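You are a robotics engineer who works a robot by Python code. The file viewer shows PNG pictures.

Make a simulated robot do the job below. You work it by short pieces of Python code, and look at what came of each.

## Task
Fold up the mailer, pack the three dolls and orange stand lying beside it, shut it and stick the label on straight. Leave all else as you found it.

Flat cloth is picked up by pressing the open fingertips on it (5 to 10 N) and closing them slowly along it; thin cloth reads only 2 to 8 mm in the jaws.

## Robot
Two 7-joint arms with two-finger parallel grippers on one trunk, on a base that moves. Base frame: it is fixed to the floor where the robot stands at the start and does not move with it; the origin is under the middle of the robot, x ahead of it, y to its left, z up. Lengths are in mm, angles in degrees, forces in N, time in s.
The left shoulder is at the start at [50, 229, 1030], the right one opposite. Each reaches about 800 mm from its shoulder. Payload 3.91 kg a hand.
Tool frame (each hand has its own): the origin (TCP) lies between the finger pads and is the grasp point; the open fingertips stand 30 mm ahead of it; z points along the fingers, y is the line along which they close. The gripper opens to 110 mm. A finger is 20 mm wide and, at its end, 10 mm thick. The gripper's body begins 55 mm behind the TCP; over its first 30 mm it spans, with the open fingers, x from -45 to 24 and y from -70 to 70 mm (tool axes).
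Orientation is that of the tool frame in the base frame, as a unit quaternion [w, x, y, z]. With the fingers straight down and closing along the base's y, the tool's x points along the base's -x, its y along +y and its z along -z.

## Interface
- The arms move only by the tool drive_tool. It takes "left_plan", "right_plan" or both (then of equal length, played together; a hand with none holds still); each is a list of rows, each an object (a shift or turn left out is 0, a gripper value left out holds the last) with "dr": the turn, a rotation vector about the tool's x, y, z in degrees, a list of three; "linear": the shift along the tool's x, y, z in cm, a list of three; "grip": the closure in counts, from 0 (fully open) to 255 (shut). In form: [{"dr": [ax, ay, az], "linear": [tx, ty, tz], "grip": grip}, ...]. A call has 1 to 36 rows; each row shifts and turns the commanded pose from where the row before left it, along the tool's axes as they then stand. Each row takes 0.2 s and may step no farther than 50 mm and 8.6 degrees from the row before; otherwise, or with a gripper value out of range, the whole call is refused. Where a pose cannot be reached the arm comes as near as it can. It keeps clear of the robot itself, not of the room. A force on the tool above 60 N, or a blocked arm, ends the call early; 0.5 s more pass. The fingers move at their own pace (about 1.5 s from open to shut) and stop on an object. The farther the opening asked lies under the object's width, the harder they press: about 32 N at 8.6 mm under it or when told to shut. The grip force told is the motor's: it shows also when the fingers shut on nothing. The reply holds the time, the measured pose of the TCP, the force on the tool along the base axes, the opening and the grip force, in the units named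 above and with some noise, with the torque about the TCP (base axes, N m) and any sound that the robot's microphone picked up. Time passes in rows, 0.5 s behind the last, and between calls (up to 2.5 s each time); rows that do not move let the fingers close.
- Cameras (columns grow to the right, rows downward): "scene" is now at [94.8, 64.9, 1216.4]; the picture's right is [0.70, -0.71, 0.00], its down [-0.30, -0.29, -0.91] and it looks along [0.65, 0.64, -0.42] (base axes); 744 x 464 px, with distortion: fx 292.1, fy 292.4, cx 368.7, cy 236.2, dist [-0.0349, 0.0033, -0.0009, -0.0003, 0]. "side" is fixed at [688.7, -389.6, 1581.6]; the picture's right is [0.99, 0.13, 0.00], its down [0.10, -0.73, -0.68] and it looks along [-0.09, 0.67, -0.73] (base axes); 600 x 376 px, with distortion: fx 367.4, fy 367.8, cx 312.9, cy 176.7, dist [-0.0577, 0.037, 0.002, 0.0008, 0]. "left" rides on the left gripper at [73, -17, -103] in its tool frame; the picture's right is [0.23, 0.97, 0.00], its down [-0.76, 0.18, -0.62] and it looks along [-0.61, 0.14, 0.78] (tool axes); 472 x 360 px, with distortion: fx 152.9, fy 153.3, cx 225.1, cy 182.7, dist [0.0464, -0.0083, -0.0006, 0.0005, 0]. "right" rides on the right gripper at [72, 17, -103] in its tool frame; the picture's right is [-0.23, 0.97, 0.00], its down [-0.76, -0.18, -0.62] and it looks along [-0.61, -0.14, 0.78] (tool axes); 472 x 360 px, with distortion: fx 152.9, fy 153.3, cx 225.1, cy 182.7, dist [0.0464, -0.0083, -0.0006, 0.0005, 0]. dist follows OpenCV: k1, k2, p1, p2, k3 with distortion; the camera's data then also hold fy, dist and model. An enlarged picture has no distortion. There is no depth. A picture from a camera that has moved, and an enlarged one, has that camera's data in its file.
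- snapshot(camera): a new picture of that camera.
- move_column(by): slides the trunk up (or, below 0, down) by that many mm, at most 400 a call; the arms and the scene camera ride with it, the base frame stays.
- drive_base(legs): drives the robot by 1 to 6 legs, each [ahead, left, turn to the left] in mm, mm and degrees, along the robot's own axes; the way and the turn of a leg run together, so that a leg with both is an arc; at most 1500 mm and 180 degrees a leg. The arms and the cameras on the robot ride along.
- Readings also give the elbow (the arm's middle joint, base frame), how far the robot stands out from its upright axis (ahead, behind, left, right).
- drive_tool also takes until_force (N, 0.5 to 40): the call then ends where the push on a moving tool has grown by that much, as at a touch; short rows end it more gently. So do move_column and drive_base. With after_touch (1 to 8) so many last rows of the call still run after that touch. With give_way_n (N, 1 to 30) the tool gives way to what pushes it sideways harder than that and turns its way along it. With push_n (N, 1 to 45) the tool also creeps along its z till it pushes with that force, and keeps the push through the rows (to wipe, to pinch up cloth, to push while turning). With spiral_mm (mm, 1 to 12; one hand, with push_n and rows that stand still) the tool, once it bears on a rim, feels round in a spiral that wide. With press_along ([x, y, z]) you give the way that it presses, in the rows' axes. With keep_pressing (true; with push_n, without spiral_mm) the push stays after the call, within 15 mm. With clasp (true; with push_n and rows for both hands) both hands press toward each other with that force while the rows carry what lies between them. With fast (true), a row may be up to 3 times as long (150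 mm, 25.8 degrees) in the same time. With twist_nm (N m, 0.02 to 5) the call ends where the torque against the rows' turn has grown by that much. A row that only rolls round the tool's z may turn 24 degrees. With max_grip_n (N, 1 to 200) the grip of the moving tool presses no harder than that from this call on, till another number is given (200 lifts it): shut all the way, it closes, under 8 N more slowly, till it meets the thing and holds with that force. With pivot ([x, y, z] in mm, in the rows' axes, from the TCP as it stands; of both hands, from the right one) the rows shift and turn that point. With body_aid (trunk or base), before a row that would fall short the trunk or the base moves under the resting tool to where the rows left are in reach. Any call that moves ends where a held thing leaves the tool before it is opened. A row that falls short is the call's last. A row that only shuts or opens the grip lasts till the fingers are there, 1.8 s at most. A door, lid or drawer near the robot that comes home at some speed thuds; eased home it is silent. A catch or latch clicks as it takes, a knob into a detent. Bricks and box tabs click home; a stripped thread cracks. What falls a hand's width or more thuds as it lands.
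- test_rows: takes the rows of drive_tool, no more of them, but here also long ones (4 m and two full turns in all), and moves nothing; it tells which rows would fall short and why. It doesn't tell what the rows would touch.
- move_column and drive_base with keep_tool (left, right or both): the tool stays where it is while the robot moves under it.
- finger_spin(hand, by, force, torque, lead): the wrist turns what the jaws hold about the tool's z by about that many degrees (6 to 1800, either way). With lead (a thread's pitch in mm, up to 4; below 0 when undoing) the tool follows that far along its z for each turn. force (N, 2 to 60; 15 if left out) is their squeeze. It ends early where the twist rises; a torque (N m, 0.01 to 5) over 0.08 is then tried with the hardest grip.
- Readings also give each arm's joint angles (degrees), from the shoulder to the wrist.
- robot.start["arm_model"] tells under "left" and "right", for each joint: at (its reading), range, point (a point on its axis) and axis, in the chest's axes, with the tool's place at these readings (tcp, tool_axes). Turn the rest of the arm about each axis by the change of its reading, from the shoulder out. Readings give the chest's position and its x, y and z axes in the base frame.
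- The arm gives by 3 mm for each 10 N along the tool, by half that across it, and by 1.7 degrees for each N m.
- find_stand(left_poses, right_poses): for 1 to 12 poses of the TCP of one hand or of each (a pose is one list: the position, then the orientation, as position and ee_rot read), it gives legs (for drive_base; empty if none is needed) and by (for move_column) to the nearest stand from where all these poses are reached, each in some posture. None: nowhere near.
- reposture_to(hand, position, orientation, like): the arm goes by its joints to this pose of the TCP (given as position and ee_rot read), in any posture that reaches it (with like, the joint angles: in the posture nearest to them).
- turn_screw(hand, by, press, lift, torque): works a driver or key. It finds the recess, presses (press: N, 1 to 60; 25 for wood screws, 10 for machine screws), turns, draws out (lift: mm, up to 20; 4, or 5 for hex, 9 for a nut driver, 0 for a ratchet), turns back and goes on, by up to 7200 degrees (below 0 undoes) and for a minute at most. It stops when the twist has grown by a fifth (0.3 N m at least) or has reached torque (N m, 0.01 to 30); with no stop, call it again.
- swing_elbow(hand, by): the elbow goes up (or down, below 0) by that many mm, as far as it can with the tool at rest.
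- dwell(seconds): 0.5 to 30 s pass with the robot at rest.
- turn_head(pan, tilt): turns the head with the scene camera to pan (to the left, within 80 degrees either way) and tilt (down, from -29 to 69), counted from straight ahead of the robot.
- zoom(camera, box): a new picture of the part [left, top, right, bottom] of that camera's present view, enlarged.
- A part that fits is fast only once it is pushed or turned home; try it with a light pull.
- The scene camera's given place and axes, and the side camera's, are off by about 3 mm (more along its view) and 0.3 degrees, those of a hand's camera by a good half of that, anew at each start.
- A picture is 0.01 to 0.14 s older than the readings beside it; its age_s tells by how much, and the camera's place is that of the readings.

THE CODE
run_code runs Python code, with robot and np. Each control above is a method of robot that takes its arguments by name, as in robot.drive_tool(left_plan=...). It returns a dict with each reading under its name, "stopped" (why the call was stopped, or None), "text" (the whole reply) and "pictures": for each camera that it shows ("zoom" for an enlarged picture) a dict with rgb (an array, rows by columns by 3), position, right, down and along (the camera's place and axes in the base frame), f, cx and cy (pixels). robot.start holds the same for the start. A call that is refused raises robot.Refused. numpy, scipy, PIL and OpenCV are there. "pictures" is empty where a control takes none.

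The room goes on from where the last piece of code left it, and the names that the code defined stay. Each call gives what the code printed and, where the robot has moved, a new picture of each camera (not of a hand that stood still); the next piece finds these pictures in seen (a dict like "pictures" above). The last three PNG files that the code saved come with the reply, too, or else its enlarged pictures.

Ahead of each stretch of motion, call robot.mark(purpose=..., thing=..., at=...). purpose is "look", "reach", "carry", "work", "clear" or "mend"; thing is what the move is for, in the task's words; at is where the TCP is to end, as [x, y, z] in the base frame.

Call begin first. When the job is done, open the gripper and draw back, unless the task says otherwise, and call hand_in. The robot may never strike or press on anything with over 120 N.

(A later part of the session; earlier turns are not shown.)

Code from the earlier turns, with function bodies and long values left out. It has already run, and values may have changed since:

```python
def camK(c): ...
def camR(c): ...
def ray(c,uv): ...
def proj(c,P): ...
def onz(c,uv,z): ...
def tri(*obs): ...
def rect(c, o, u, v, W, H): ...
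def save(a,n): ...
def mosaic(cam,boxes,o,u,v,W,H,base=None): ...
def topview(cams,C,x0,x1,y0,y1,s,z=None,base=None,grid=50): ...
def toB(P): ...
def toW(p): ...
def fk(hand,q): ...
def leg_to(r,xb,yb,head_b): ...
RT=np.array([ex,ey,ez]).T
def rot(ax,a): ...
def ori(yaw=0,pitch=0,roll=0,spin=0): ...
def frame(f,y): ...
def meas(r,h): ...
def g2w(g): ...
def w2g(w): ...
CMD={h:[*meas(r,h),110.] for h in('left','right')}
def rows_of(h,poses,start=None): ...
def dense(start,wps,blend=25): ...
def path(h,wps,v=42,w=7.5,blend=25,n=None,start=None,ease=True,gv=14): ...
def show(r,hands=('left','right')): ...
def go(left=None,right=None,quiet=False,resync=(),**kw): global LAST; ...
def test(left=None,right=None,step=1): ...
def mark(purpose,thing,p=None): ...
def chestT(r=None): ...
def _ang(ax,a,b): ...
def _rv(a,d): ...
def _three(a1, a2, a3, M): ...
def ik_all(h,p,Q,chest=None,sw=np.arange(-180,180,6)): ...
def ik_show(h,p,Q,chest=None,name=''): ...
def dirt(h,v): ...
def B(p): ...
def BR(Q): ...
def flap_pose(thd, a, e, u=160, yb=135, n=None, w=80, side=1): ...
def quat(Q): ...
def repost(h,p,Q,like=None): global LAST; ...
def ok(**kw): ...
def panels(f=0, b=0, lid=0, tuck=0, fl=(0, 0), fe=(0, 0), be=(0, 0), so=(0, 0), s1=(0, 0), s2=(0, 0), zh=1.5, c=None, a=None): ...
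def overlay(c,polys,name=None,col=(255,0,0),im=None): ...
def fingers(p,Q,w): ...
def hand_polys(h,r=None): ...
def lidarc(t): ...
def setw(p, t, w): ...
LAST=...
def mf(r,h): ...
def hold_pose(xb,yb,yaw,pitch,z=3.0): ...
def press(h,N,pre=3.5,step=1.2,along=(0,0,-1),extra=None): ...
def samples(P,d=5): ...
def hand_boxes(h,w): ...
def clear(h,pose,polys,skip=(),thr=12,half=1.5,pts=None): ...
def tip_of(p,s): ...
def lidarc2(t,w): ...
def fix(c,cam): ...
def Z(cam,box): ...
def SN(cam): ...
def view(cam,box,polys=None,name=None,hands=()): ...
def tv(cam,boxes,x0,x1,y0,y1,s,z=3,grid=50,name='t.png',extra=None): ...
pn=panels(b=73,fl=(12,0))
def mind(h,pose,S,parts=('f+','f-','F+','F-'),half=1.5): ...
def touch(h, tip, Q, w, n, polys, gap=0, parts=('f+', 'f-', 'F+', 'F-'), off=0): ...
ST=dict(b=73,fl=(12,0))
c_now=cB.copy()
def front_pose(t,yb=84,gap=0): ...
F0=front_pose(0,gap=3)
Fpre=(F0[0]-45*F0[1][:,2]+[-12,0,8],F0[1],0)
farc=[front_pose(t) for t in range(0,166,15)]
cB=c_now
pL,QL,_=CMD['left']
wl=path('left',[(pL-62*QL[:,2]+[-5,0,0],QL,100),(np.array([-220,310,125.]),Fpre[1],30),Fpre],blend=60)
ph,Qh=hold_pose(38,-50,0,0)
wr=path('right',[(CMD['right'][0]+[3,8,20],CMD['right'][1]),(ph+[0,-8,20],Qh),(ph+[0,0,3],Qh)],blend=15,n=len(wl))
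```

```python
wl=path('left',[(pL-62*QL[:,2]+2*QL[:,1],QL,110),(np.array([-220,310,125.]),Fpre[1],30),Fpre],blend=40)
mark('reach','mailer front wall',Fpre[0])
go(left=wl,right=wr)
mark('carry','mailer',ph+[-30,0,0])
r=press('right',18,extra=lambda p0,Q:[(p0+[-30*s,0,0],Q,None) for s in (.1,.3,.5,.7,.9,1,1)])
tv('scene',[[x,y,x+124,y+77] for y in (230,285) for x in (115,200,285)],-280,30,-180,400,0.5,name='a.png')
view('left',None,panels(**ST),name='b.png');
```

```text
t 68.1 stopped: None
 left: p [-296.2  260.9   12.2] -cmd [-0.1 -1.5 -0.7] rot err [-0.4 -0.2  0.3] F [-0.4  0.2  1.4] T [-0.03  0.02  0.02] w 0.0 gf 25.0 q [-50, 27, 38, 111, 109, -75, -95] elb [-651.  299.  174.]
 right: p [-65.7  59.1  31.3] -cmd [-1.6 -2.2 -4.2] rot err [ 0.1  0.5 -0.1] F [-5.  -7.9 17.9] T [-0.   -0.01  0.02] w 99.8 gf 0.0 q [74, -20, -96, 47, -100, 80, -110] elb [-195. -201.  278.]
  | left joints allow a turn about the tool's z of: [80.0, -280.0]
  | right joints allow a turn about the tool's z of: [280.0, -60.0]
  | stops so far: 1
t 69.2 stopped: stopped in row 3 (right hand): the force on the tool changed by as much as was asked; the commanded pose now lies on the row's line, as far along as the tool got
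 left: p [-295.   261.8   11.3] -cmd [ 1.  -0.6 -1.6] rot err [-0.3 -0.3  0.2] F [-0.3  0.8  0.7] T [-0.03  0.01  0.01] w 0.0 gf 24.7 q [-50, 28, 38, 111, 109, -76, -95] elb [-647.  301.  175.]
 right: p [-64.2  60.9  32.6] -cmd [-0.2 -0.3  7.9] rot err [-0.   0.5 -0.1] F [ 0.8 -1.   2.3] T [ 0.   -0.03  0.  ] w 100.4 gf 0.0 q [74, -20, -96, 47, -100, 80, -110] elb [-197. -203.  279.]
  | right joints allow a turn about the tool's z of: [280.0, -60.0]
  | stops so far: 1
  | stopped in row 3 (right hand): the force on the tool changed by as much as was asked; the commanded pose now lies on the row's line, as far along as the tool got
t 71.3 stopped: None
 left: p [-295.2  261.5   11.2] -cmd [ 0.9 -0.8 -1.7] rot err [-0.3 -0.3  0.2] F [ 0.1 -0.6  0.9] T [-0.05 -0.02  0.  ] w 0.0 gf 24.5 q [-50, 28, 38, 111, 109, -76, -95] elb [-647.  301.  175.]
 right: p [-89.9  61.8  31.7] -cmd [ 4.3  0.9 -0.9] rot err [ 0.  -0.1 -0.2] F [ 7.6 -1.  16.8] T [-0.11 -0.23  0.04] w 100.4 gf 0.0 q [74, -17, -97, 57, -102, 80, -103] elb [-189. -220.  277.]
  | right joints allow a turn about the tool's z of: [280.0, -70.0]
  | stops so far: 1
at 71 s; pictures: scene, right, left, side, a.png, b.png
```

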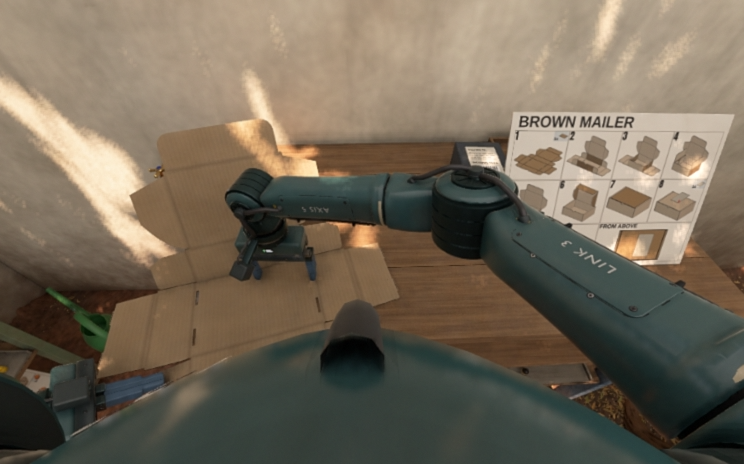

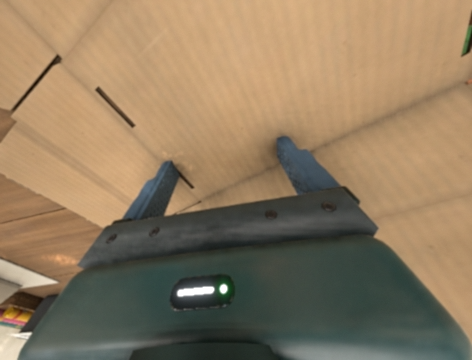

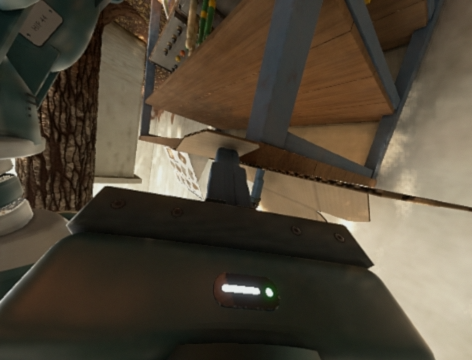

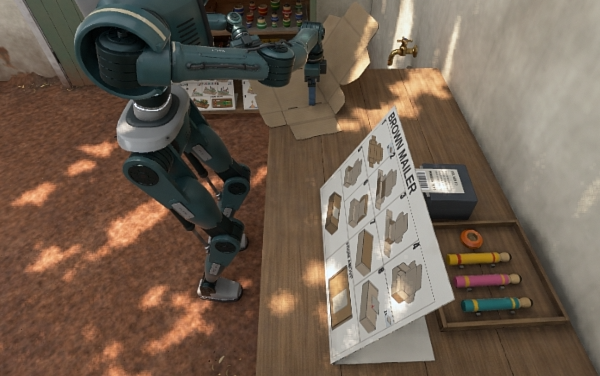

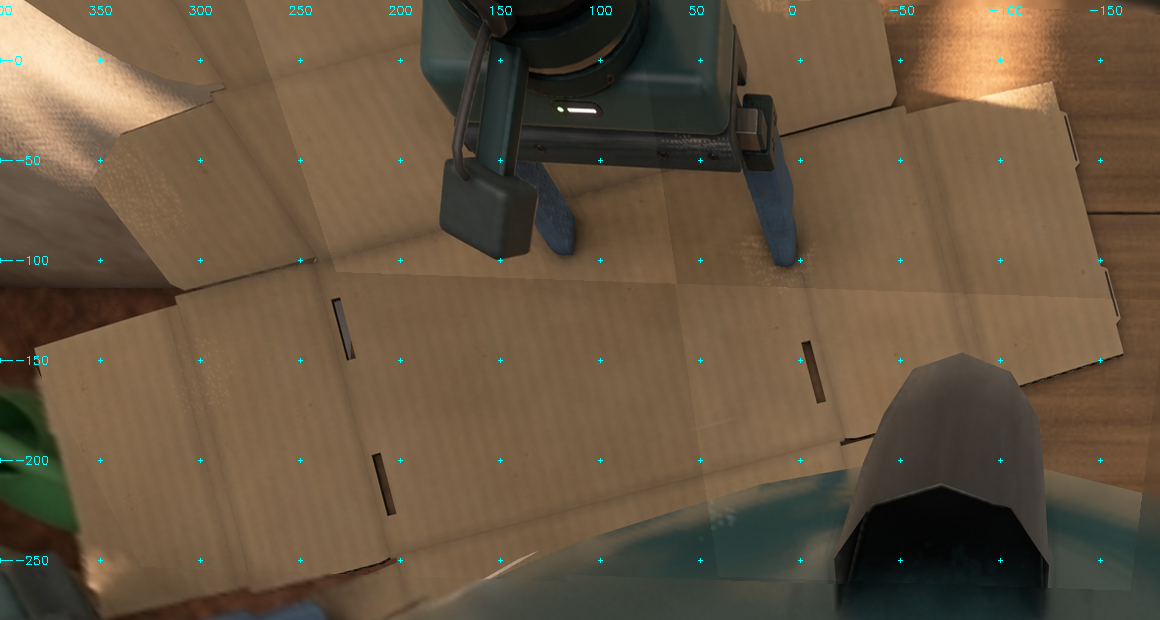

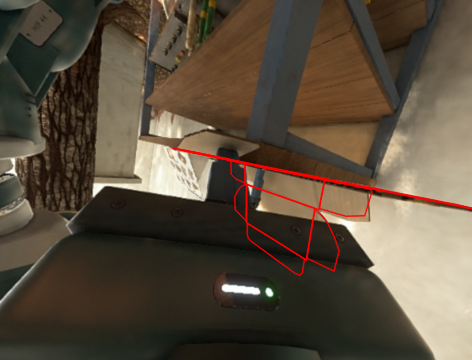

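```python
def true_cmd(h,r=None):
    # commanded pose = measured pose less the arm's give under the load
    r=r or LAST; p,Q=meas(r,h); F=RT.T@np.array(r[h+'_force']); Ft=Q.T@F
    if np.linalg.norm(F)<3: return p
    return p-Q@(Ft*np.array([.16,.16,.28]))*np.array([3.2,1,1])**0
def sync(h,rot_too=True):
    CMD[h][0]=true_cmd(h)
    if rot_too: CMD[h][1]=meas(LAST,h)[1]
cB=np.array([-145,110.8,0.]); aB=14.8
sync('left'); sync('right'); CMD['right'][0][0]=-94.2; print(CMD['right'][0])
mark('mend','mailer',CMD['left'][0]+[0,5,45])
go(left=path('left',[(CMD['left'][0]+[0,5,45],None)]),quiet=True)
ph,Qh=hold_pose(-25,-25,0,0)
wr=path('right',[(np.r_[CMD['right'][0][:2],44],None),(ph+[6,0,12],Qh),(ph+[0,0,3],Qh)],blend=8)
dr=lambda p0,Q:[(a,b,None) for a,b,_ in path('right',[(p0+[112,-28,0],Q)],v=14,start=(p0,Q,100))]
mark('mend','mailer',ph+[112,-28,0])
if ok(right=wr+dr(ph,Qh)):
    go(right=wr)
    r=press('right',16,extra=lambda p0,Q:dr(p0,Q)+[(p0+[109,-27,0],Q,None)]*2)
    tv('scene',[[x,y,x+124,y+77] for y in (215,285) for x in (115,200,285)],-280,60,-200,400,0.5,name='a.png')
```

```text
[-94.2         61.94732773  26.99785832]
test 14 rows, step 1 : every row is in reach
t 73.5 stopped: None
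 left: p [-294.6  266.4   55.3] -cmd [ 0.6 -0.1 -0.9] rot err [ 0.1  0.  -0.1] F [ 0.9 -0.1 -0.3] T [-0.04 -0.    0.01] w 0.0 gf 24.7 q [-52, 28, 44, 117, 111, -78, -89] elb [-655.  303.  185.]
 right: p [-164.3   78.9   33.5] -cmd [-1.5 -1.3 -2. ] rot err [ 0.1  0.6 -0.1] F [-0.5  0.1 -0.1] T [0.01 0.01 0.01] w 100.3 gf 0.0 q [74, -18, -100, 70, -102, 81, -107] elb [-191. -214.  279.]
  | right joints allow a turn about the tool's z of: [290.0, -60.0]
  | stops so far: 1
t 74.7 stopped: stopped in row 4 (right hand): the force on the tool changed by as much as was asked; the commanded pose now lies on the row's line, as far along as the tool got
 left: p [-294.5  266.4   55.2] -cmd [ 0.7 -0.1 -1. ] rot err [ 0.1  0.  -0.1] F [-0.   0.5  0.4] T [ 0.02  0.05 -0.01] w 0.0 gf 25.1 q [-52, 28, 44, 117, 111, -78, -89] elb [-655.  303.  185.]
 right: p [-163.7   79.    32. ] -cmd [-0.9 -1.2  7.3] rot err [-0.   0.6  0.2] F [0.3 0.6 0.8] T [0.04 0.01 0.01] w 100.3 gf 0.1 q [74, -18, -100, 70, -102, 80, -107] elb [-192. -215.  277.]
  | right joints allow a turn about the tool's z of: [290.0, -60.0]
  | stops so far: 1
  | stopped in row 4 (right hand): the force on the tool changed by as much as was asked; the commanded pose now lies on the row's line, as far along as the tool got
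t 78.0 stopped: None
 left: p [-295.3  266.1   55.4] -cmd [-0.2 -0.4 -0.8] rot err [-0.  0.  0.] F [ 0.3 -0.5  0.9] T [-0.03  0.01  0.01] w 0.0 gf 25.2 q [-52, 28, 44, 117, 111, -78, -89] elb [-655.  303.  185.]
 right: p [-57.7  53.8  31.3] -cmd [-3.   1.7 -0.7] rot err [-0.   0.6  0. ] F [-4.4  0.2 13.3] T [-0.06 -0.02 -0.03] w 100.1 gf 0.0 q [75, -20, -98, 46, -98, 79, -130] elb [-196. -204.  283.]
  | right joints allow a turn about the tool's z of: [300.0, -40.0]
  | stops so far: 1
at 78 s; pictures: scene, right, left, side, a.png
```

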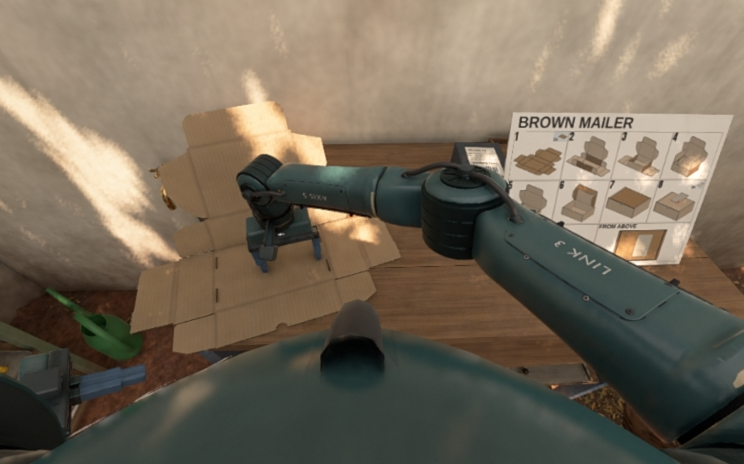

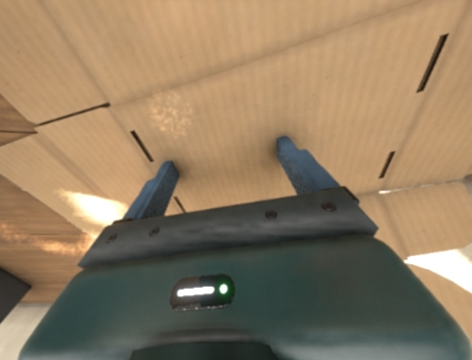

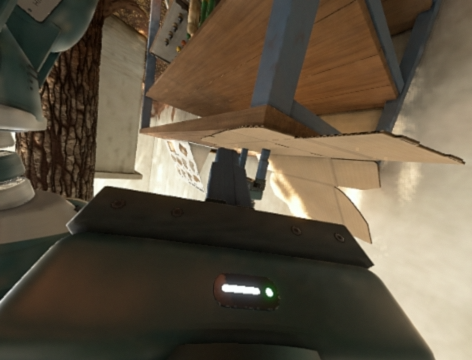

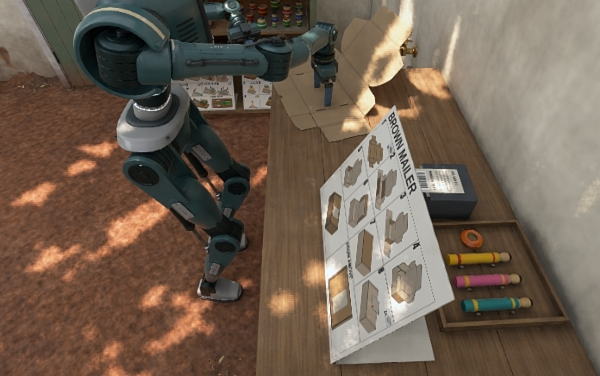

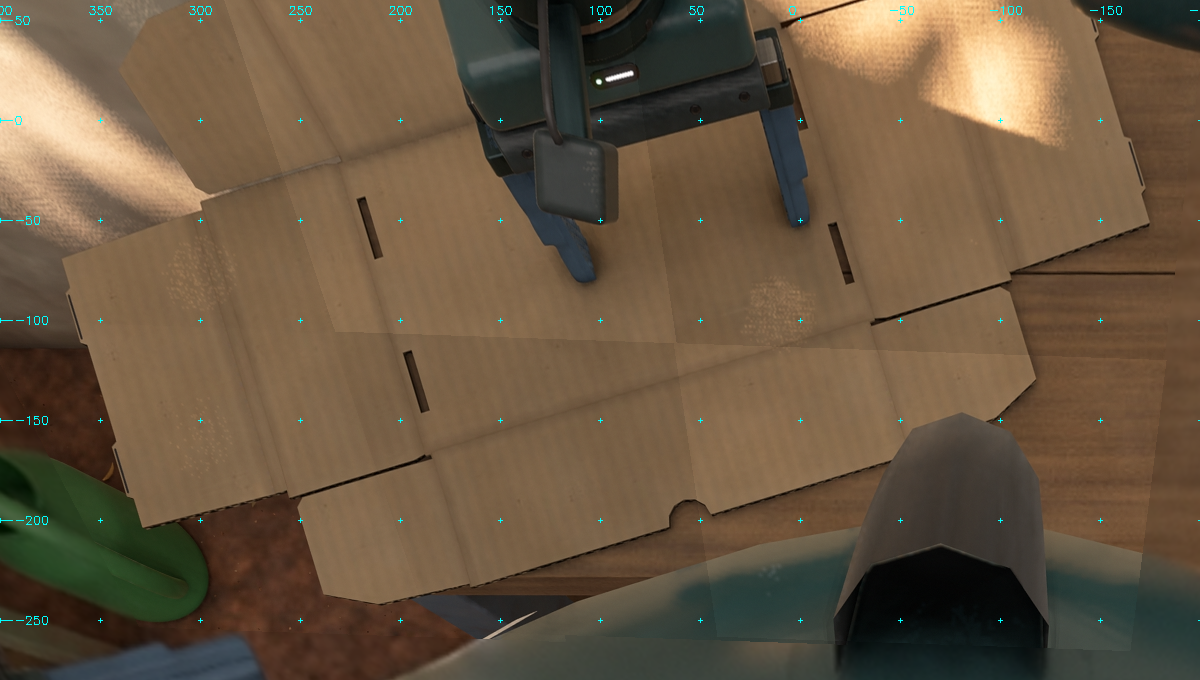

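```python
cB=np.array([-60,97.2,0.]); aB=16.8
sync('right'); CMD['right'][0][:2]=[-55.2,53.6]
ph,Qh=hold_pose(27,-55,0,6)
wr=path('right',[(np.r_[CMD['right'][0][:2],41],None,96),(ph+[-3,0,9],Qh,86),(ph+[0,0,3],Qh,86)],blend=6)
mark('mend','mailer',ph+[-39,0,0])
if ok(right=wr):
    go(right=wr)
    r=press('right',17,extra=lambda p0,Q:[(p0+[-42*s,0,0],Q,None) for s in (.1,.3,.5,.7,.9,1,.95,.93)])
    tv('scene',[[x,y,x+124,y+77] for y in (215,285) for x in (115,200,285)],-280,60,-200,400,0.5,name='a.png')
```

```text
test 2 rows, step 1 : every row is in reach
t 78.9 stopped: None
 left: p [-294.4  266.2   55.5] -cmd [ 0.8 -0.3 -0.7] rot err [ 0.1  0.  -0.1] F [-0.3  0.2 -0.1] T [-0.02  0.02 -0.02] w 0.0 gf 25.2 q [-52, 28, 44, 117, 111, -78, -89] elb [-655.  303.  185.]
 right: p [-13.3  53.6  33.8] -cmd [ 0.  -0.2 -3.2] rot err [-0.   0.2 -0.1] F [-0.2 -0.4  1.3] T [0.01 0.01 0.01] w 86.2 gf 0.1 q [76, -21, -98, 39, -100, 74, -136] elb [-194. -196.  289.]
  | right joints allow a turn about the tool's z of: [310.0, -30.0]
  | stops so far: 1
t 80.2 stopped: stopped in row 4 (right hand): the force on the tool changed by as much as was asked; the commanded pose now lies on the row's line, as far along as the tool got
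 left: p [-294.5  266.4   55.2] -cmd [ 0.7 -0.1 -1. ] rot err [ 0.1  0.  -0.1] F [-0.2 -0.1  0.4] T [-0.02  0.    0.  ] w 0.0 gf 25.0 q [-52, 28, 44, 117, 111, -78, -89] elb [-655.  303.  185.]
 right: p [-13.7  51.4  31.9] -cmd [-0.4 -2.4  5.7] rot err [-0.   0.2 -0.1] F [-0.7 -0.5 -0.2] T [-0.02 -0.02  0.  ] w 86.2 gf 0.0 q [76, -21, -98, 39, -100, 74, -136] elb [-194. -198.  289.]
  | right joints allow a turn about the tool's z of: [310.0, -30.0]
  | stops so far: 1
  | stopped in row 4 (right hand): the force on the tool changed by as much as was asked; the commanded pose now lies on the row's line, as far along as the tool got
t 82.7 stopped: None
 left: p [-295.4  266.    55.4] -cmd [-0.2 -0.5 -0.8] rot err [-0.  0.  0.] F [0.8 0.6 0. ] T [0.   0.01 0.01] w 0.0 gf 25.1 q [-52, 28, 44, 117, 111, -78, -89] elb [-655.  303.  185.]
 right: p [-49.9  52.3  32. ] -cmd [2.8 0.8 0.1] rot err [-0.1 -0.1  0. ] F [ 2.5 -0.6 17.5] T [-0.14  0.03  0.02] w 86.1 gf 0.1 q [76, -16, -100, 54, -102, 74, -125] elb [-187. -221.  289.]
  | right joints allow a turn about the tool's z of: [310.0, -40.0]
  | stops so far: 1
at 83 s; pictures: scene, right, side, a.png
```

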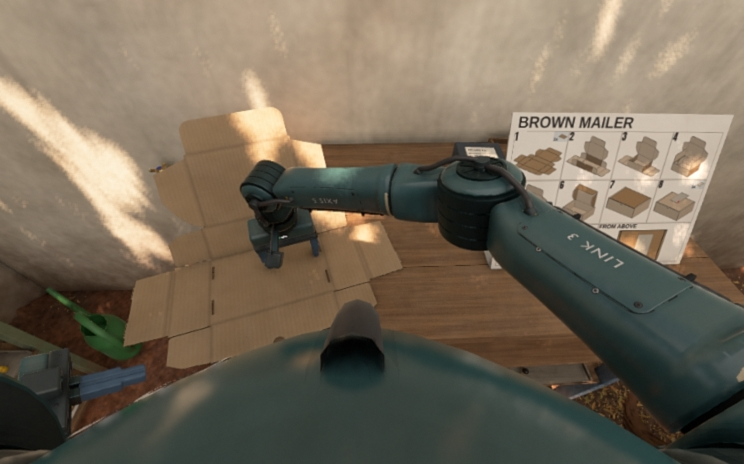

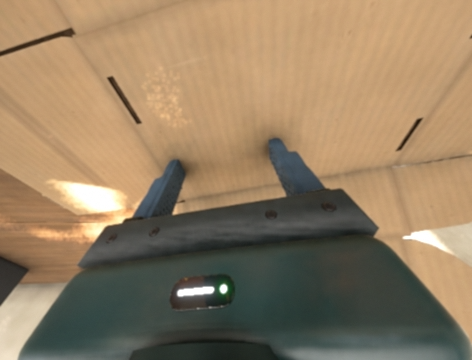

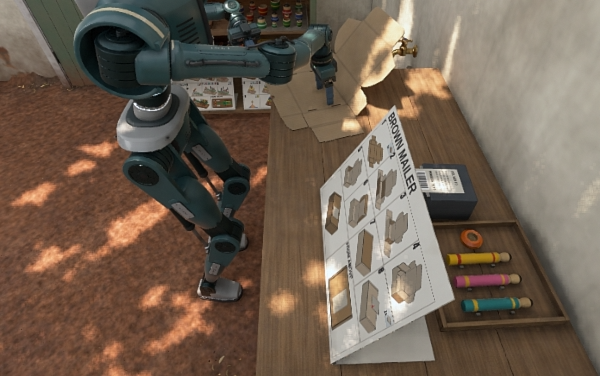

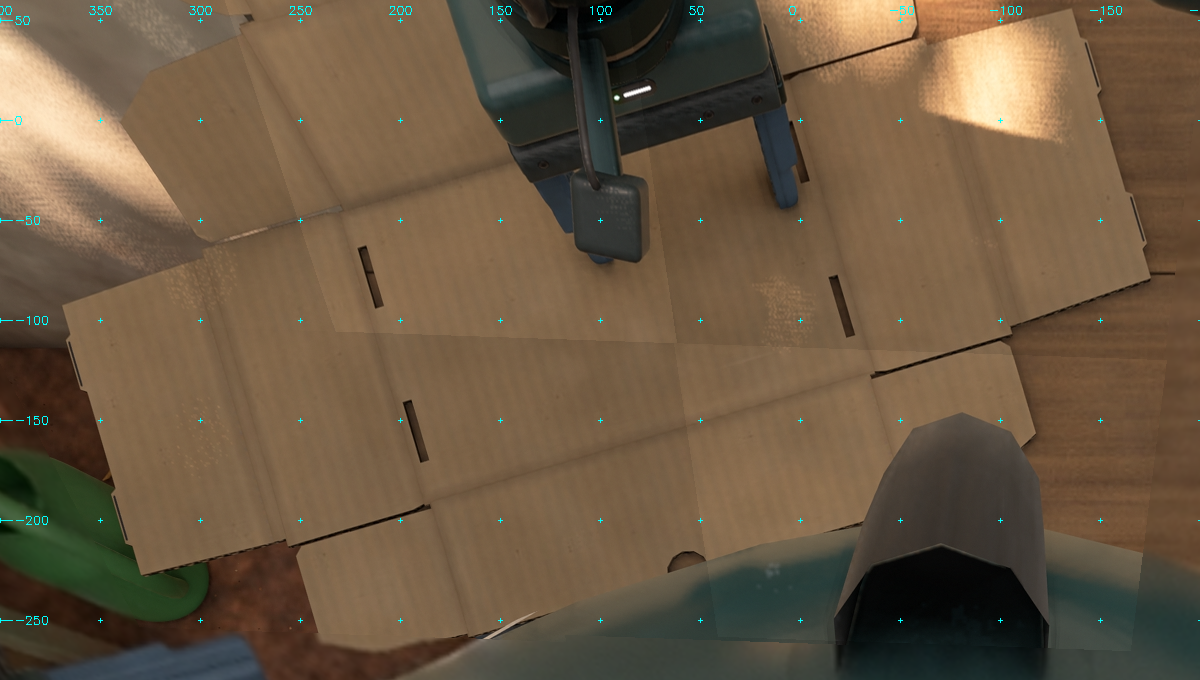

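```python
cB=np.array([-85.6,97,0.]); aB=16.3
sync('left')
def true_cmd(h,r=None):
    r=r or LAST; p,Q=meas(r,h); F=RT.T@np.array(r[h+'_force']); Ft=Q.T@F
    if np.linalg.norm(F)<3: return p
    return p-Q@(Ft*np.array([.5,.3,.42]))
def front_pose(t,yb=92,gap=0):
    Q=BR(ori(yaw=np.interp(t,[0,60,165],[-68,-66,-62]),pitch=np.interp(t,[0,45,165],[66,62,30])))
    r_=np.interp(t,[0,15,40,165],[69,62,52,52]); Rw=rot('y',t)
    tip=B(np.array([-75.8,0,1.5])+Rw@np.array([-r_,yb-6*min(t,60)/60,0])); n=BR(Rw)@np.array([0,0,-1.])
    pn=panels(f=t,**ST); return touch('left',tip,Q,0,n,[pn['front'],pn['feL']],gap=gap)
RH=(*meas(LAST,'right'),86)
for t in (0,8,15,30,45,70,100,130,150,165):
    fp=front_pose(t); tipc=fp[0]+30*fp[1][:,2]
    cs=np.array([fp[0]+fp[1]@np.array([x,y,30]) for x in(-10,10) for y in(-10,10)])
    print(t,tipc.round(1),'max x',cs[:,0].max().round(1),clear('left',fp,panels(f=t,**ST),thr=10),{k:v for k,v in clear('right',RH,panels(f=t,**ST),thr=15).items() if 'front' in k})
F0=front_pose(0,gap=3); Fpre=(F0[0]+[-22,16,0]+[0,0,0],F0[1],0)
app=path('left',[(Fpre[0]+[-12,14,28],F0[1]),Fpre,F0],v=25,blend=15)
print([clear('left',p,panels(**ST),thr=6) for p in app])
farc=[front_pose(t) for t in [4,10,17,25,34,44,55,67,80,93,106,119,131,142,151,158,162]]
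g=ok(left=app+farc)
```

```text
0 [-250.4  144.7  -28.1] max x -240.0 {'f+:front': 8.1, 'f-:front': 9.8, 'F+:front': 5.5, 'F-:front': 8.5, 'f+:feL': 8.0, 'F+:feL': 0.0, 'F-:feL': 9.9, 'body:feL': -3.6} {}
8 [-249.9  144.   -18.6] max x -239.5 {'f+:front': 7.8, 'F+:front': 5.2, 'F-:front': 8.9, 'f+:feL': 7.7, 'F+:feL': 0.0, 'body:feL': -2.9} {}
15 [-248.5  143.7  -10.6] max x -238.0 {'f+:front': 7.5, 'F+:front': 4.4, 'F-:front': 9.3, 'f+:feL': 7.6, 'F+:feL': 0.0, 'body:feL': -2.5} {}
30 [-242.6  143.8    6.5] max x -232.1 {'f+:front': 6.2, 'F+:front': 2.2, 'f+:feL': 7.3, 'F+:feL': 0.0, 'body:feL': -1.2} {}
45 [-233.5  144.9   22.3] max x -222.8 {'f+:front': 4.9, 'F+:front': 0.5, 'f+:feL': 7.4, 'F+:feL': 0.0, 'body:feL': 0.9} {}
70 [-213.6  149.2   45.1] max x -202.3 {'f+:front': 0.6, 'f-:front': 9.1, 'F+:front': 0.0, 'f+:feL': 9.4, 'F+:feL': 3.6} {}
100 [-184.8  157.6   54.7] max x -172.9 {'f+:front': -0.1, 'f-:front': 8.6, 'F+:front': 8.3, 'F+:feL': 9.4} {}
130 [-157.5  165.6   47.6] max x -144.9 {'f+:front': 0.9, 'f-:front': 7.0} {}
150 [-143.5  169.7   35.1] max x -130.5 {'f+:front': 1.1, 'f-:front': 4.6} {}
165 [-136.1  171.8   22. ] max x -122.9 {'f+:front': 0.3, 'f-:front': 2.6} {}
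[{}, {}, {}, {}, {}, {'body:feL': 5.1}, {'F+:feL': 3.0, 'body:feL': -5.3}]
test 24 rows, step 1 : every row is in reach
at 83 s; pictures: scene, side
```

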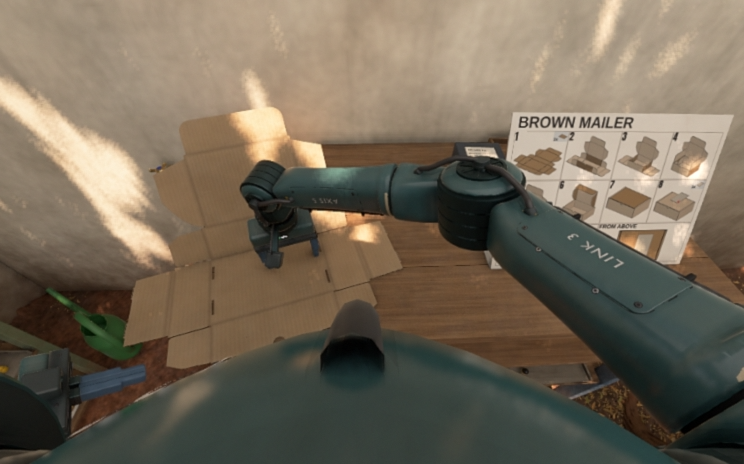

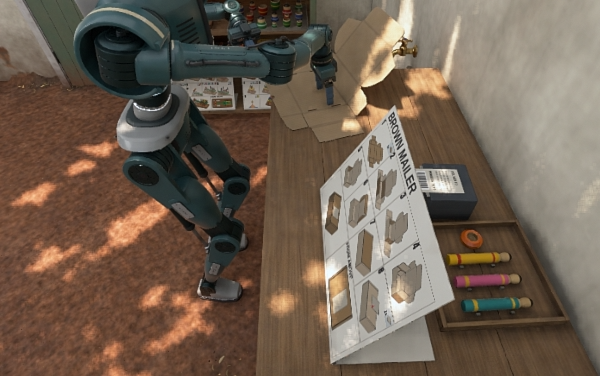

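```python
def front_pose(t,yb=80,gap=0,y0=-55,p0=57):
    Q=BR(ori(yaw=np.interp(t,[0,60,165],[y0,y0,-60]),pitch=np.interp(t,[0,45,165],[p0,p0-2,30]),spin=np.interp(t,[0,60,120],[SP,SP,0])))
    r_=np.interp(t,[0,15,40,165],[71,64,54,52]); Rw=rot('y',t)
    tip=B(np.array([-75.8,0,1.5])+Rw@np.array([-r_,yb+5*min(t,60)/60,0])); n=BR(Rw)@np.array([0,0,-1.])
    pn=panels(f=t,**ST); return touch('left',tip,Q,0,n,[pn['front'],pn['feL']],gap=gap)
for SP in (0,-15):
  for t in (0,15,30,45):
    fp=front_pose(t); tipc=fp[0]+30*fp[1][:,2]
    cs=np.array([fp[0]+fp[1]@np.array([x,y,30]) for x in(-10,10) for y in(-10,10)])
    print(SP,t,tipc.round(1),'max x',cs[:,0].max().round(1),'min z',cs[:,2].min().round(1),clear('left',fp,panels(f=t,**ST),thr=10))
  F0=front_pose(0,gap=3); Fpre=(F0[0]+[-22,12,0],F0[1],0)
  app=path('left',[(Fpre[0]+[-12,14,28],F0[1]),Fpre,F0],v=25,blend=15)
  print([clear('left',p,panels(**ST),thr=6) for p in app])
  farc=[front_pose(t) for t in [4,10,17,25,34,44,55,67,80,93,106,119,131,142,151,158,162]]
  g=ok(left=app+farc)
```

```text
0 0 [-249.   132.6  -27.5] max x -238.4 min z -35.8 {'f+:front': 4.7, 'F+:front': 0.0, 'F-:front': 9.6, 'F+:feL': 5.4, 'body:feL': 5.1}
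0 15 [-247.5  134.3   -9.1] max x -236.9 min z -17.4 {'f+:front': 4.6, 'F+:front': 0.0, 'F-:front': 9.7, 'F+:feL': 5.0, 'body:feL': 7.8}
0 30 [-241.9  137.3    8.5] max x -231.2 min z 0.3 {'f+:front': 4.3, 'F+:front': 0.0, 'F+:feL': 4.9}
0 45 [-232.8  141.2   24.6] max x -222.1 min z 16.4 {'f+:front': 3.9, 'F+:front': 0.0, 'F+:feL': 5.1}
[{}, {}, {}, {}, {}, {}, {}, {'F+:front': 3.0, 'F+:feL': 5.7, 'body:feL': 2.7}]
test 25 rows, step 1 : every row is in reach
-15 0 [-249.   132.6  -24.3] max x -238.3 min z -34.6 {'f+:front': 3.8, 'f-:front': 6.6, 'F+:front': 0.0, 'F-:front': 6.5, 'F+:feL': 3.1, 'body:feL': 7.5}
-15 15 [-246.9  134.5   -6.9] max x -236.2 min z -17.1 {'f+:front': 4.3, 'f-:front': 6.9, 'F+:front': 0.0, 'F-:front': 6.5, 'F+:feL': 2.2, 'body:feL': 9.7}
-15 30 [-240.9  137.5   10.3] max x -230.1 min z 0.2 {'f+:front': 3.9, 'f-:front': 7.0, 'F+:front': 0.0, 'F-:front': 6.6, 'F+:feL': 1.7}
-15 45 [-231.7  141.5   25.9] max x -220.8 min z 15.8 {'f+:front': 3.3, 'f-:front': 7.1, 'F+:front': 0.0, 'F-:front': 7.4, 'f+:feL': 9.3, 'F+:feL': 1.8}
[{}, {}, {}, {}, {}, {}, {}, {'F+:front': 3.0, 'F+:feL': 4.4, 'body:feL': 4.7}]
test 25 rows, step 1 : every row is in reach
at 83 s; pictures: scene, side
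```

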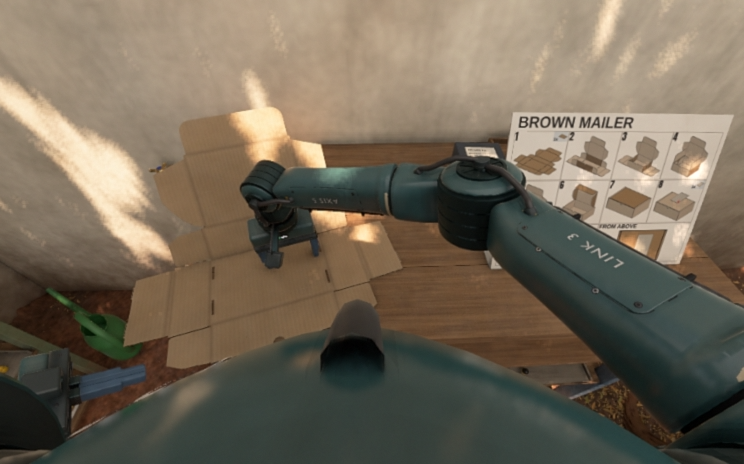

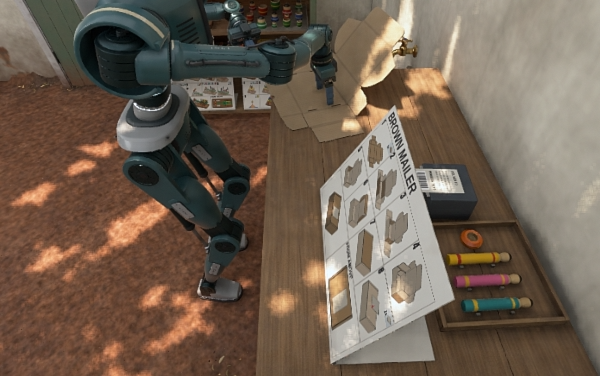

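```python
SP=-6
F0=front_pose(0,gap=3); Fpre=(F0[0]+[-22,12,0],F0[1],0)
app=path('left',[(Fpre[0]+[-12,14,28],F0[1]),Fpre,F0],v=25,blend=15)
farc=[front_pose(t) for t in [4,10,17,25,34,44,55,67,80,93,106,119,130,136]]
last=[front_pose(t) for t in [140,144,148,152,156,160,163]]
mark('reach','mailer front wall',F0[0]); go(left=app,quiet=True)
mark('work','mailer front wall',last[-1][0])
r=go(left=farc+[farc[-1]]*2)
view('scene',[115,200,360,380],panels(f=136,**ST),name='a.png')
if not r['stopped'] and np.linalg.norm(mf(r,'left'))>1.5:
    r=go(left=last,until_force=8)
    view('side',[230,40,390,150],panels(f=163,**ST),name='b.png')
```

```text
t 88.1 stopped: None
 left: p [-166.3  176.3   71.1] -cmd [-1.6 -1.8  2.7] rot err [ 0.  0. -0.] F [-3.4 -0.8 -0.3] T [-0.05  0.05 -0.04] w 0.0 gf 24.8 q [-18, 29, 17, 134, 54, -86, -27] elb [-515.  296.  100.]
 right: p [-50.1  52.4  32.2] -cmd [-0.2  0.1  0.2] rot err [ 0.1 -0.2  0.4] F [ 4.1  1.9 17.4] T [-0.11 -0.05 -0.14] w 85.8 gf 0.2 q [76, -16, -100, 54, -102, 74, -125] elb [-185. -223.  288.]
  | left_mean force: [-3.15, -1.54, 0.6]
  | right_mean force: [2.88, 2.72, 17.34]
  | left joints allow a turn about the tool's z of: [330.0, -120.0]
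  | stops so far: 1
t 89.7 stopped: stopped in row 6 (left hand): the force on the tool changed by as much as was asked; the commanded pose now lies on the row's line, as far along as the tool got
 left: p [-157.9  177.8   65.4] -cmd [-10.4  -3.4  15.7] rot err [ 0.1 -2.  -0.3] F [-4.6 -1.5  0.9] T [-0.06  0.1  -0.02] w 0.0 gf 25.3 q [-14, 31, 13, 132, 53, -89, -25] elb [-495.  304.   99.]
 right: p [-50.1  52.4  32.2] -cmd [-0.2  0.1  0.2] rot err [ 0.1 -0.2  0.4] F [ 2.7  2.3 17.2] T [-0.13 -0.05 -0.17] w 85.8 gf 0.0 q [76, -16, -100, 54, -102, 74, -125] elb [-185. -223.  288.]
  | left joints allow a turn about the tool's z of: [170.0, -120.0]
  | stops so far: 1
  | stopped in row 6 (left hand): the force on the tool changed by as much as was asked; the commanded pose now lies on the row's line, as far along as the tool got
at 90 s; pictures: scene, left, side, a.png, b.png
```

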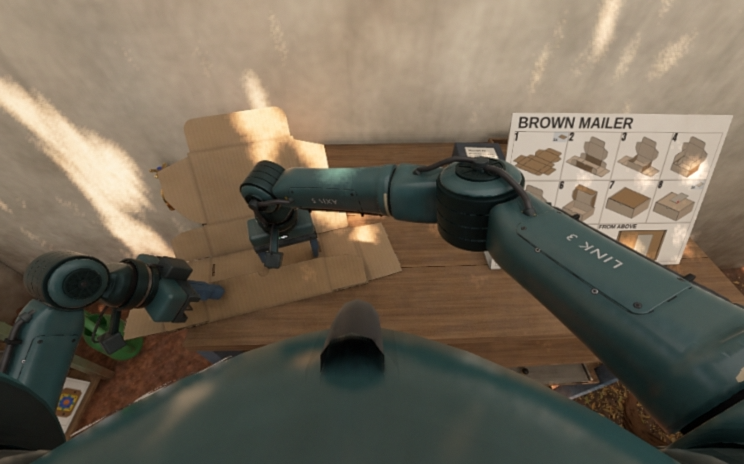

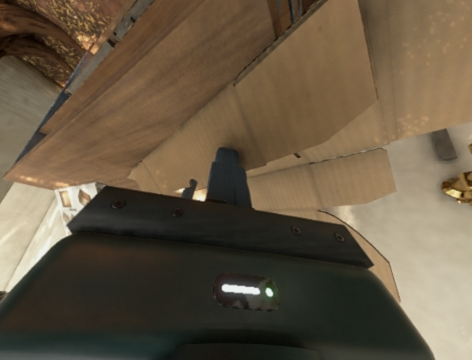

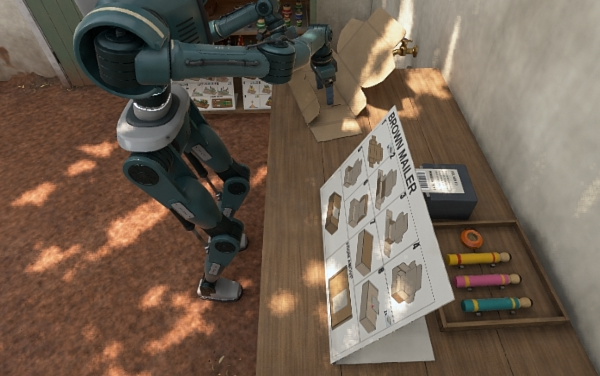

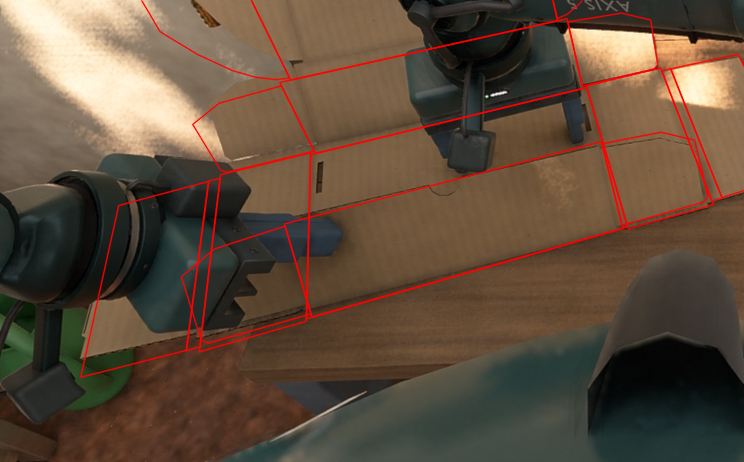

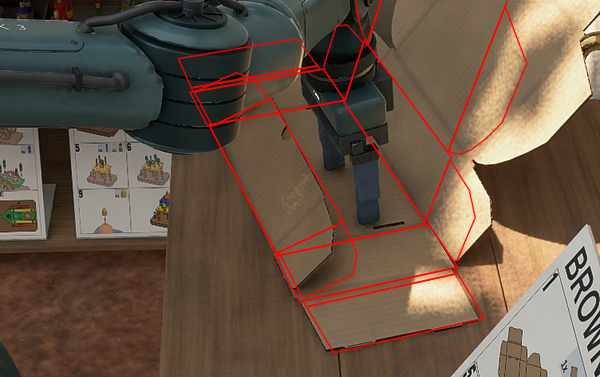

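```python
tv('scene',[[x,y,x+124,y+77] for y in (215,285) for x in (115,200,285)],-280,60,-200,400,0.5,name='a.png')
view('side',[270,0,420,150],panels(f=138,b=62,fl=(8,0)),name='b.png');view('scene',[130,95,410,340],panels(f=138,b=62,fl=(8,0)),name='c.png');
```

```text
at 90 s; pictures: a.png, b.png, c.png
```

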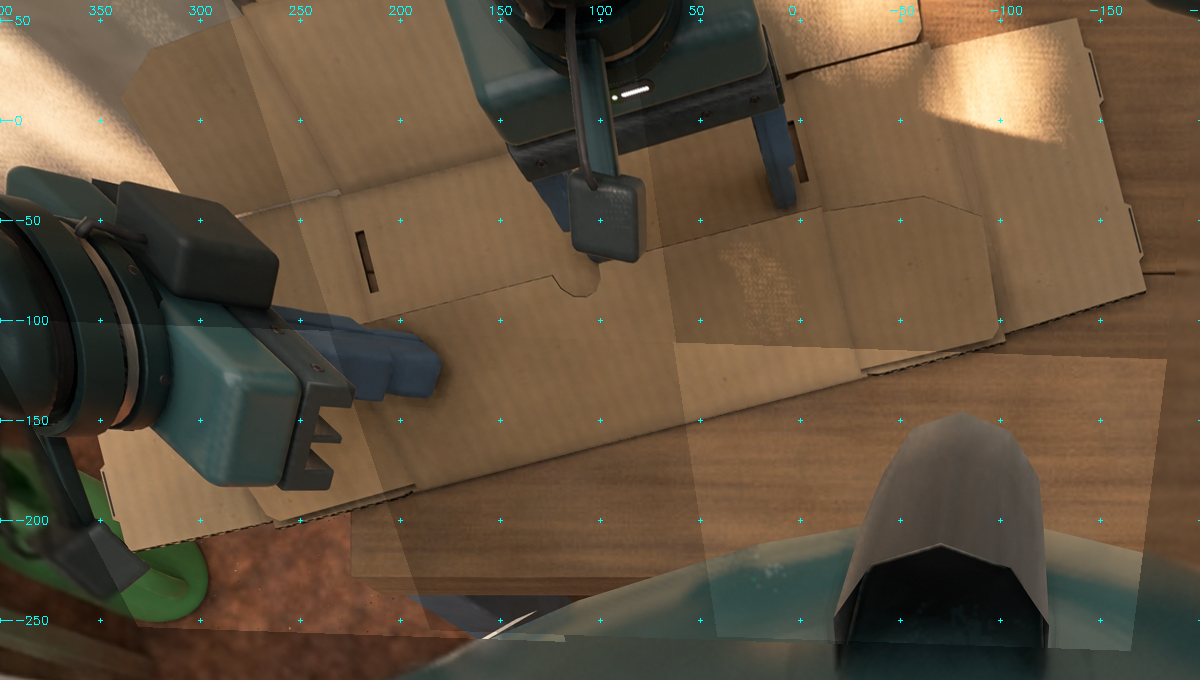

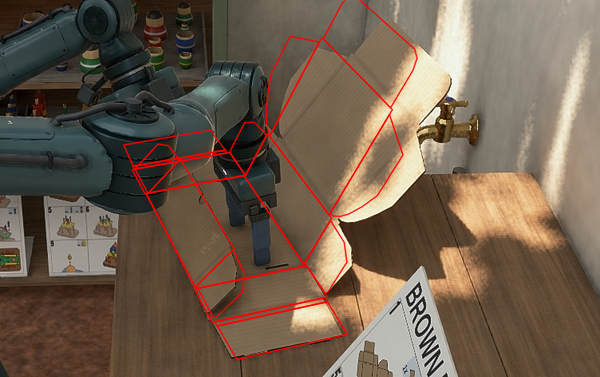

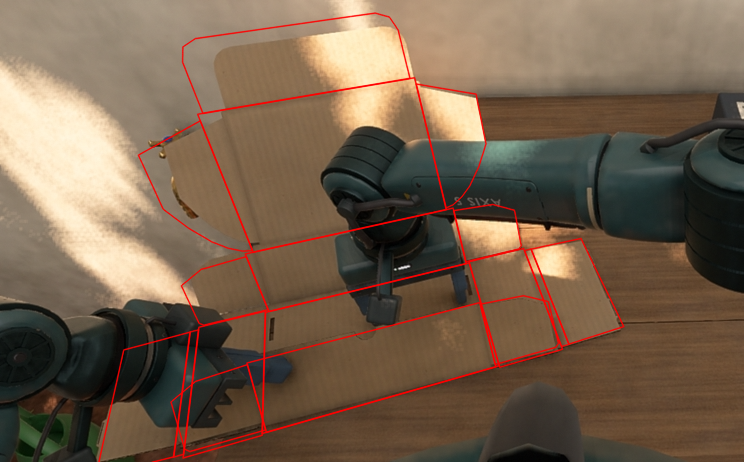

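```python
from scipy.ndimage import gaussian_filter, map_coordinates
def grads(c,s=1.2):
    g=np.log(c['rgb'].astype(float)+12); return [np.stack([gaussian_filter(g[...,k],s,order=o) for k in range(3)],-1) for o in((0,1),(1,0))]
def escore(cs,polys):
    tot=0
    for c,(gx,gy) in cs:
        h,w=gx.shape[:2]
        for P in polys:
            P=np.array(P)
            for i in range(len(P)-1):
                n=max(2,int(np.linalg.norm(P[i+1]-P[i])/2)); uv=proj(c,toW(np.linspace(P[i],P[i+1],n))); d=uv[-1]-uv[0]; L=np.linalg.norm(d)
                if L<1: continue
                m=(uv[:,0]>1)&(uv[:,0]<w-2)&(uv[:,1]>1)&(uv[:,1]<h-2); uv=uv[m]
                if not len(uv): continue
                v=np.stack([map_coordinates(gx[...,k],uv.T[::-1],order=1)*d[1]/L-map_coordinates(gy[...,k],uv.T[::-1],order=1)*d[0]/L for k in range(3)],-1)
                tot+=np.minimum(np.linalg.norm(v,axis=1),0.08).sum()
    return tot
def cams(*spec): 
    out=[]
    for cam,box in spec:
        c=Z(cam,box) if box else SN(cam); out.append((c,grads(c)))
    return out
def scan(cs,names,st,key,vals,idx=None):
    sc=[]
    for v in vals:
        s=dict(st)
        if idx is None: s[key]=v
        else: t=list(s.get(key,(0,0))); t[idx]=v; s[key]=tuple(t)
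        pn=panels(**s); sc.append(escore(cs,[pn[n] for n in names]))
    sc=np.array(sc); k=sc.argmax(); print(key,idx,'best',vals[k],'score %.1f median %.1f'%(sc[k],np.median(sc))); 
    if idx is None: st[key]=float(vals[k])
    else: t=list(st.get(key,(0,0))); t[idx]=float(vals[k]); st[key]=tuple(t)
    return st
cB=np.array([-82,98.7,0.]); aB=14.4
cs=cams(('side',[270,0,420,150]),('scene',[130,95,410,340]))
ST=dict(f=138,b=52,fl=(8,0))
scan(cs,['beL','beR'],ST,'b',np.arange(35,75,1.));scan(cs,['lid','flR','tuck'],ST,'lid',np.arange(-25,15,1.));scan(cs,['flL'],ST,'fl',np.arange(-20,30,1.),0);scan(cs,['front','feR'],ST,'f',np.arange(120,160,1.))
overlay(cs[0][0],panels(**ST),'a.png');overlay(cs[1][0],panels(**ST),'b.png');
```

```text
b None best 50.0 score 27.8 median 24.4
lid None best 0.0 score 64.6 median 48.3
fl 0 best 15.0 score 17.6 median 12.3
f None best 131.0 score 47.1 median 40.0
at 90 s; pictures: a.png, b.png
```

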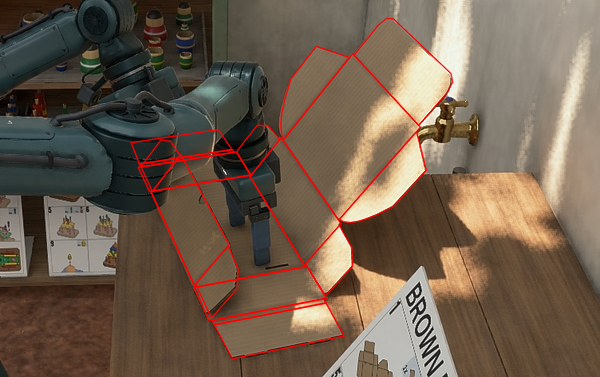

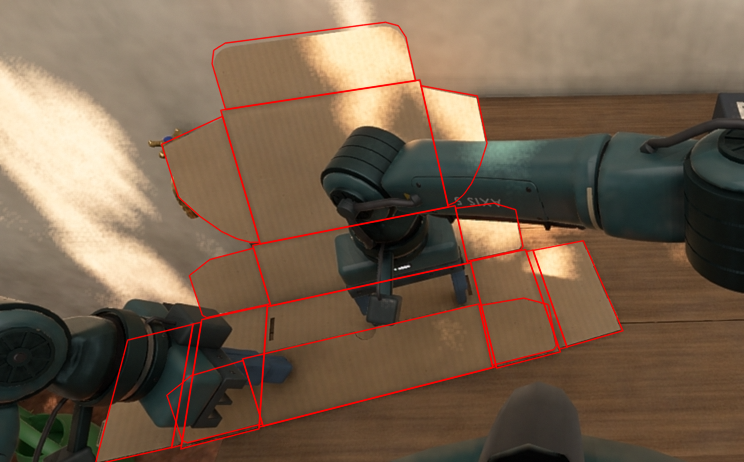

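```python
for k in range(4):
    r=robot.dwell(seconds=5); LAST=r
    print(r['time_s'],mf(r,'left'),mf(r,'right'),meas(r,'left')[0].round(1))
cs=cams(('side',[270,0,420,150]),('scene',[130,95,410,340]))
scan(cs,['beL','beR','lid','flR','tuck'],ST,'b',np.arange(35,75,.5));scan(cs,['front','feR'],ST,'f',np.arange(120,160,.5));
```

```text
94.7 [-2.74 -3.54  2.69] [ 2.99  2.05 17.19] [-158.   177.8   65.4]
99.7 [-2.67 -3.29  2.78] [ 3.07  2.01 17.34] [-158.   177.9   65.4]
104.7 [-2.75 -3.09  2.77] [ 3.05  1.97 17.08] [-158.   178.    65.4]
109.7 [-2.75 -2.88  2.7 ] [ 3.07  2.   17.32] [-158.   178.1   65.5]
b None best 50.0 score 92.6 median 66.5
f None best 131.0 score 46.9 median 40.1
at 110 s; pictures: scene, side, 257_zoom.png, 258_zoom.png
```

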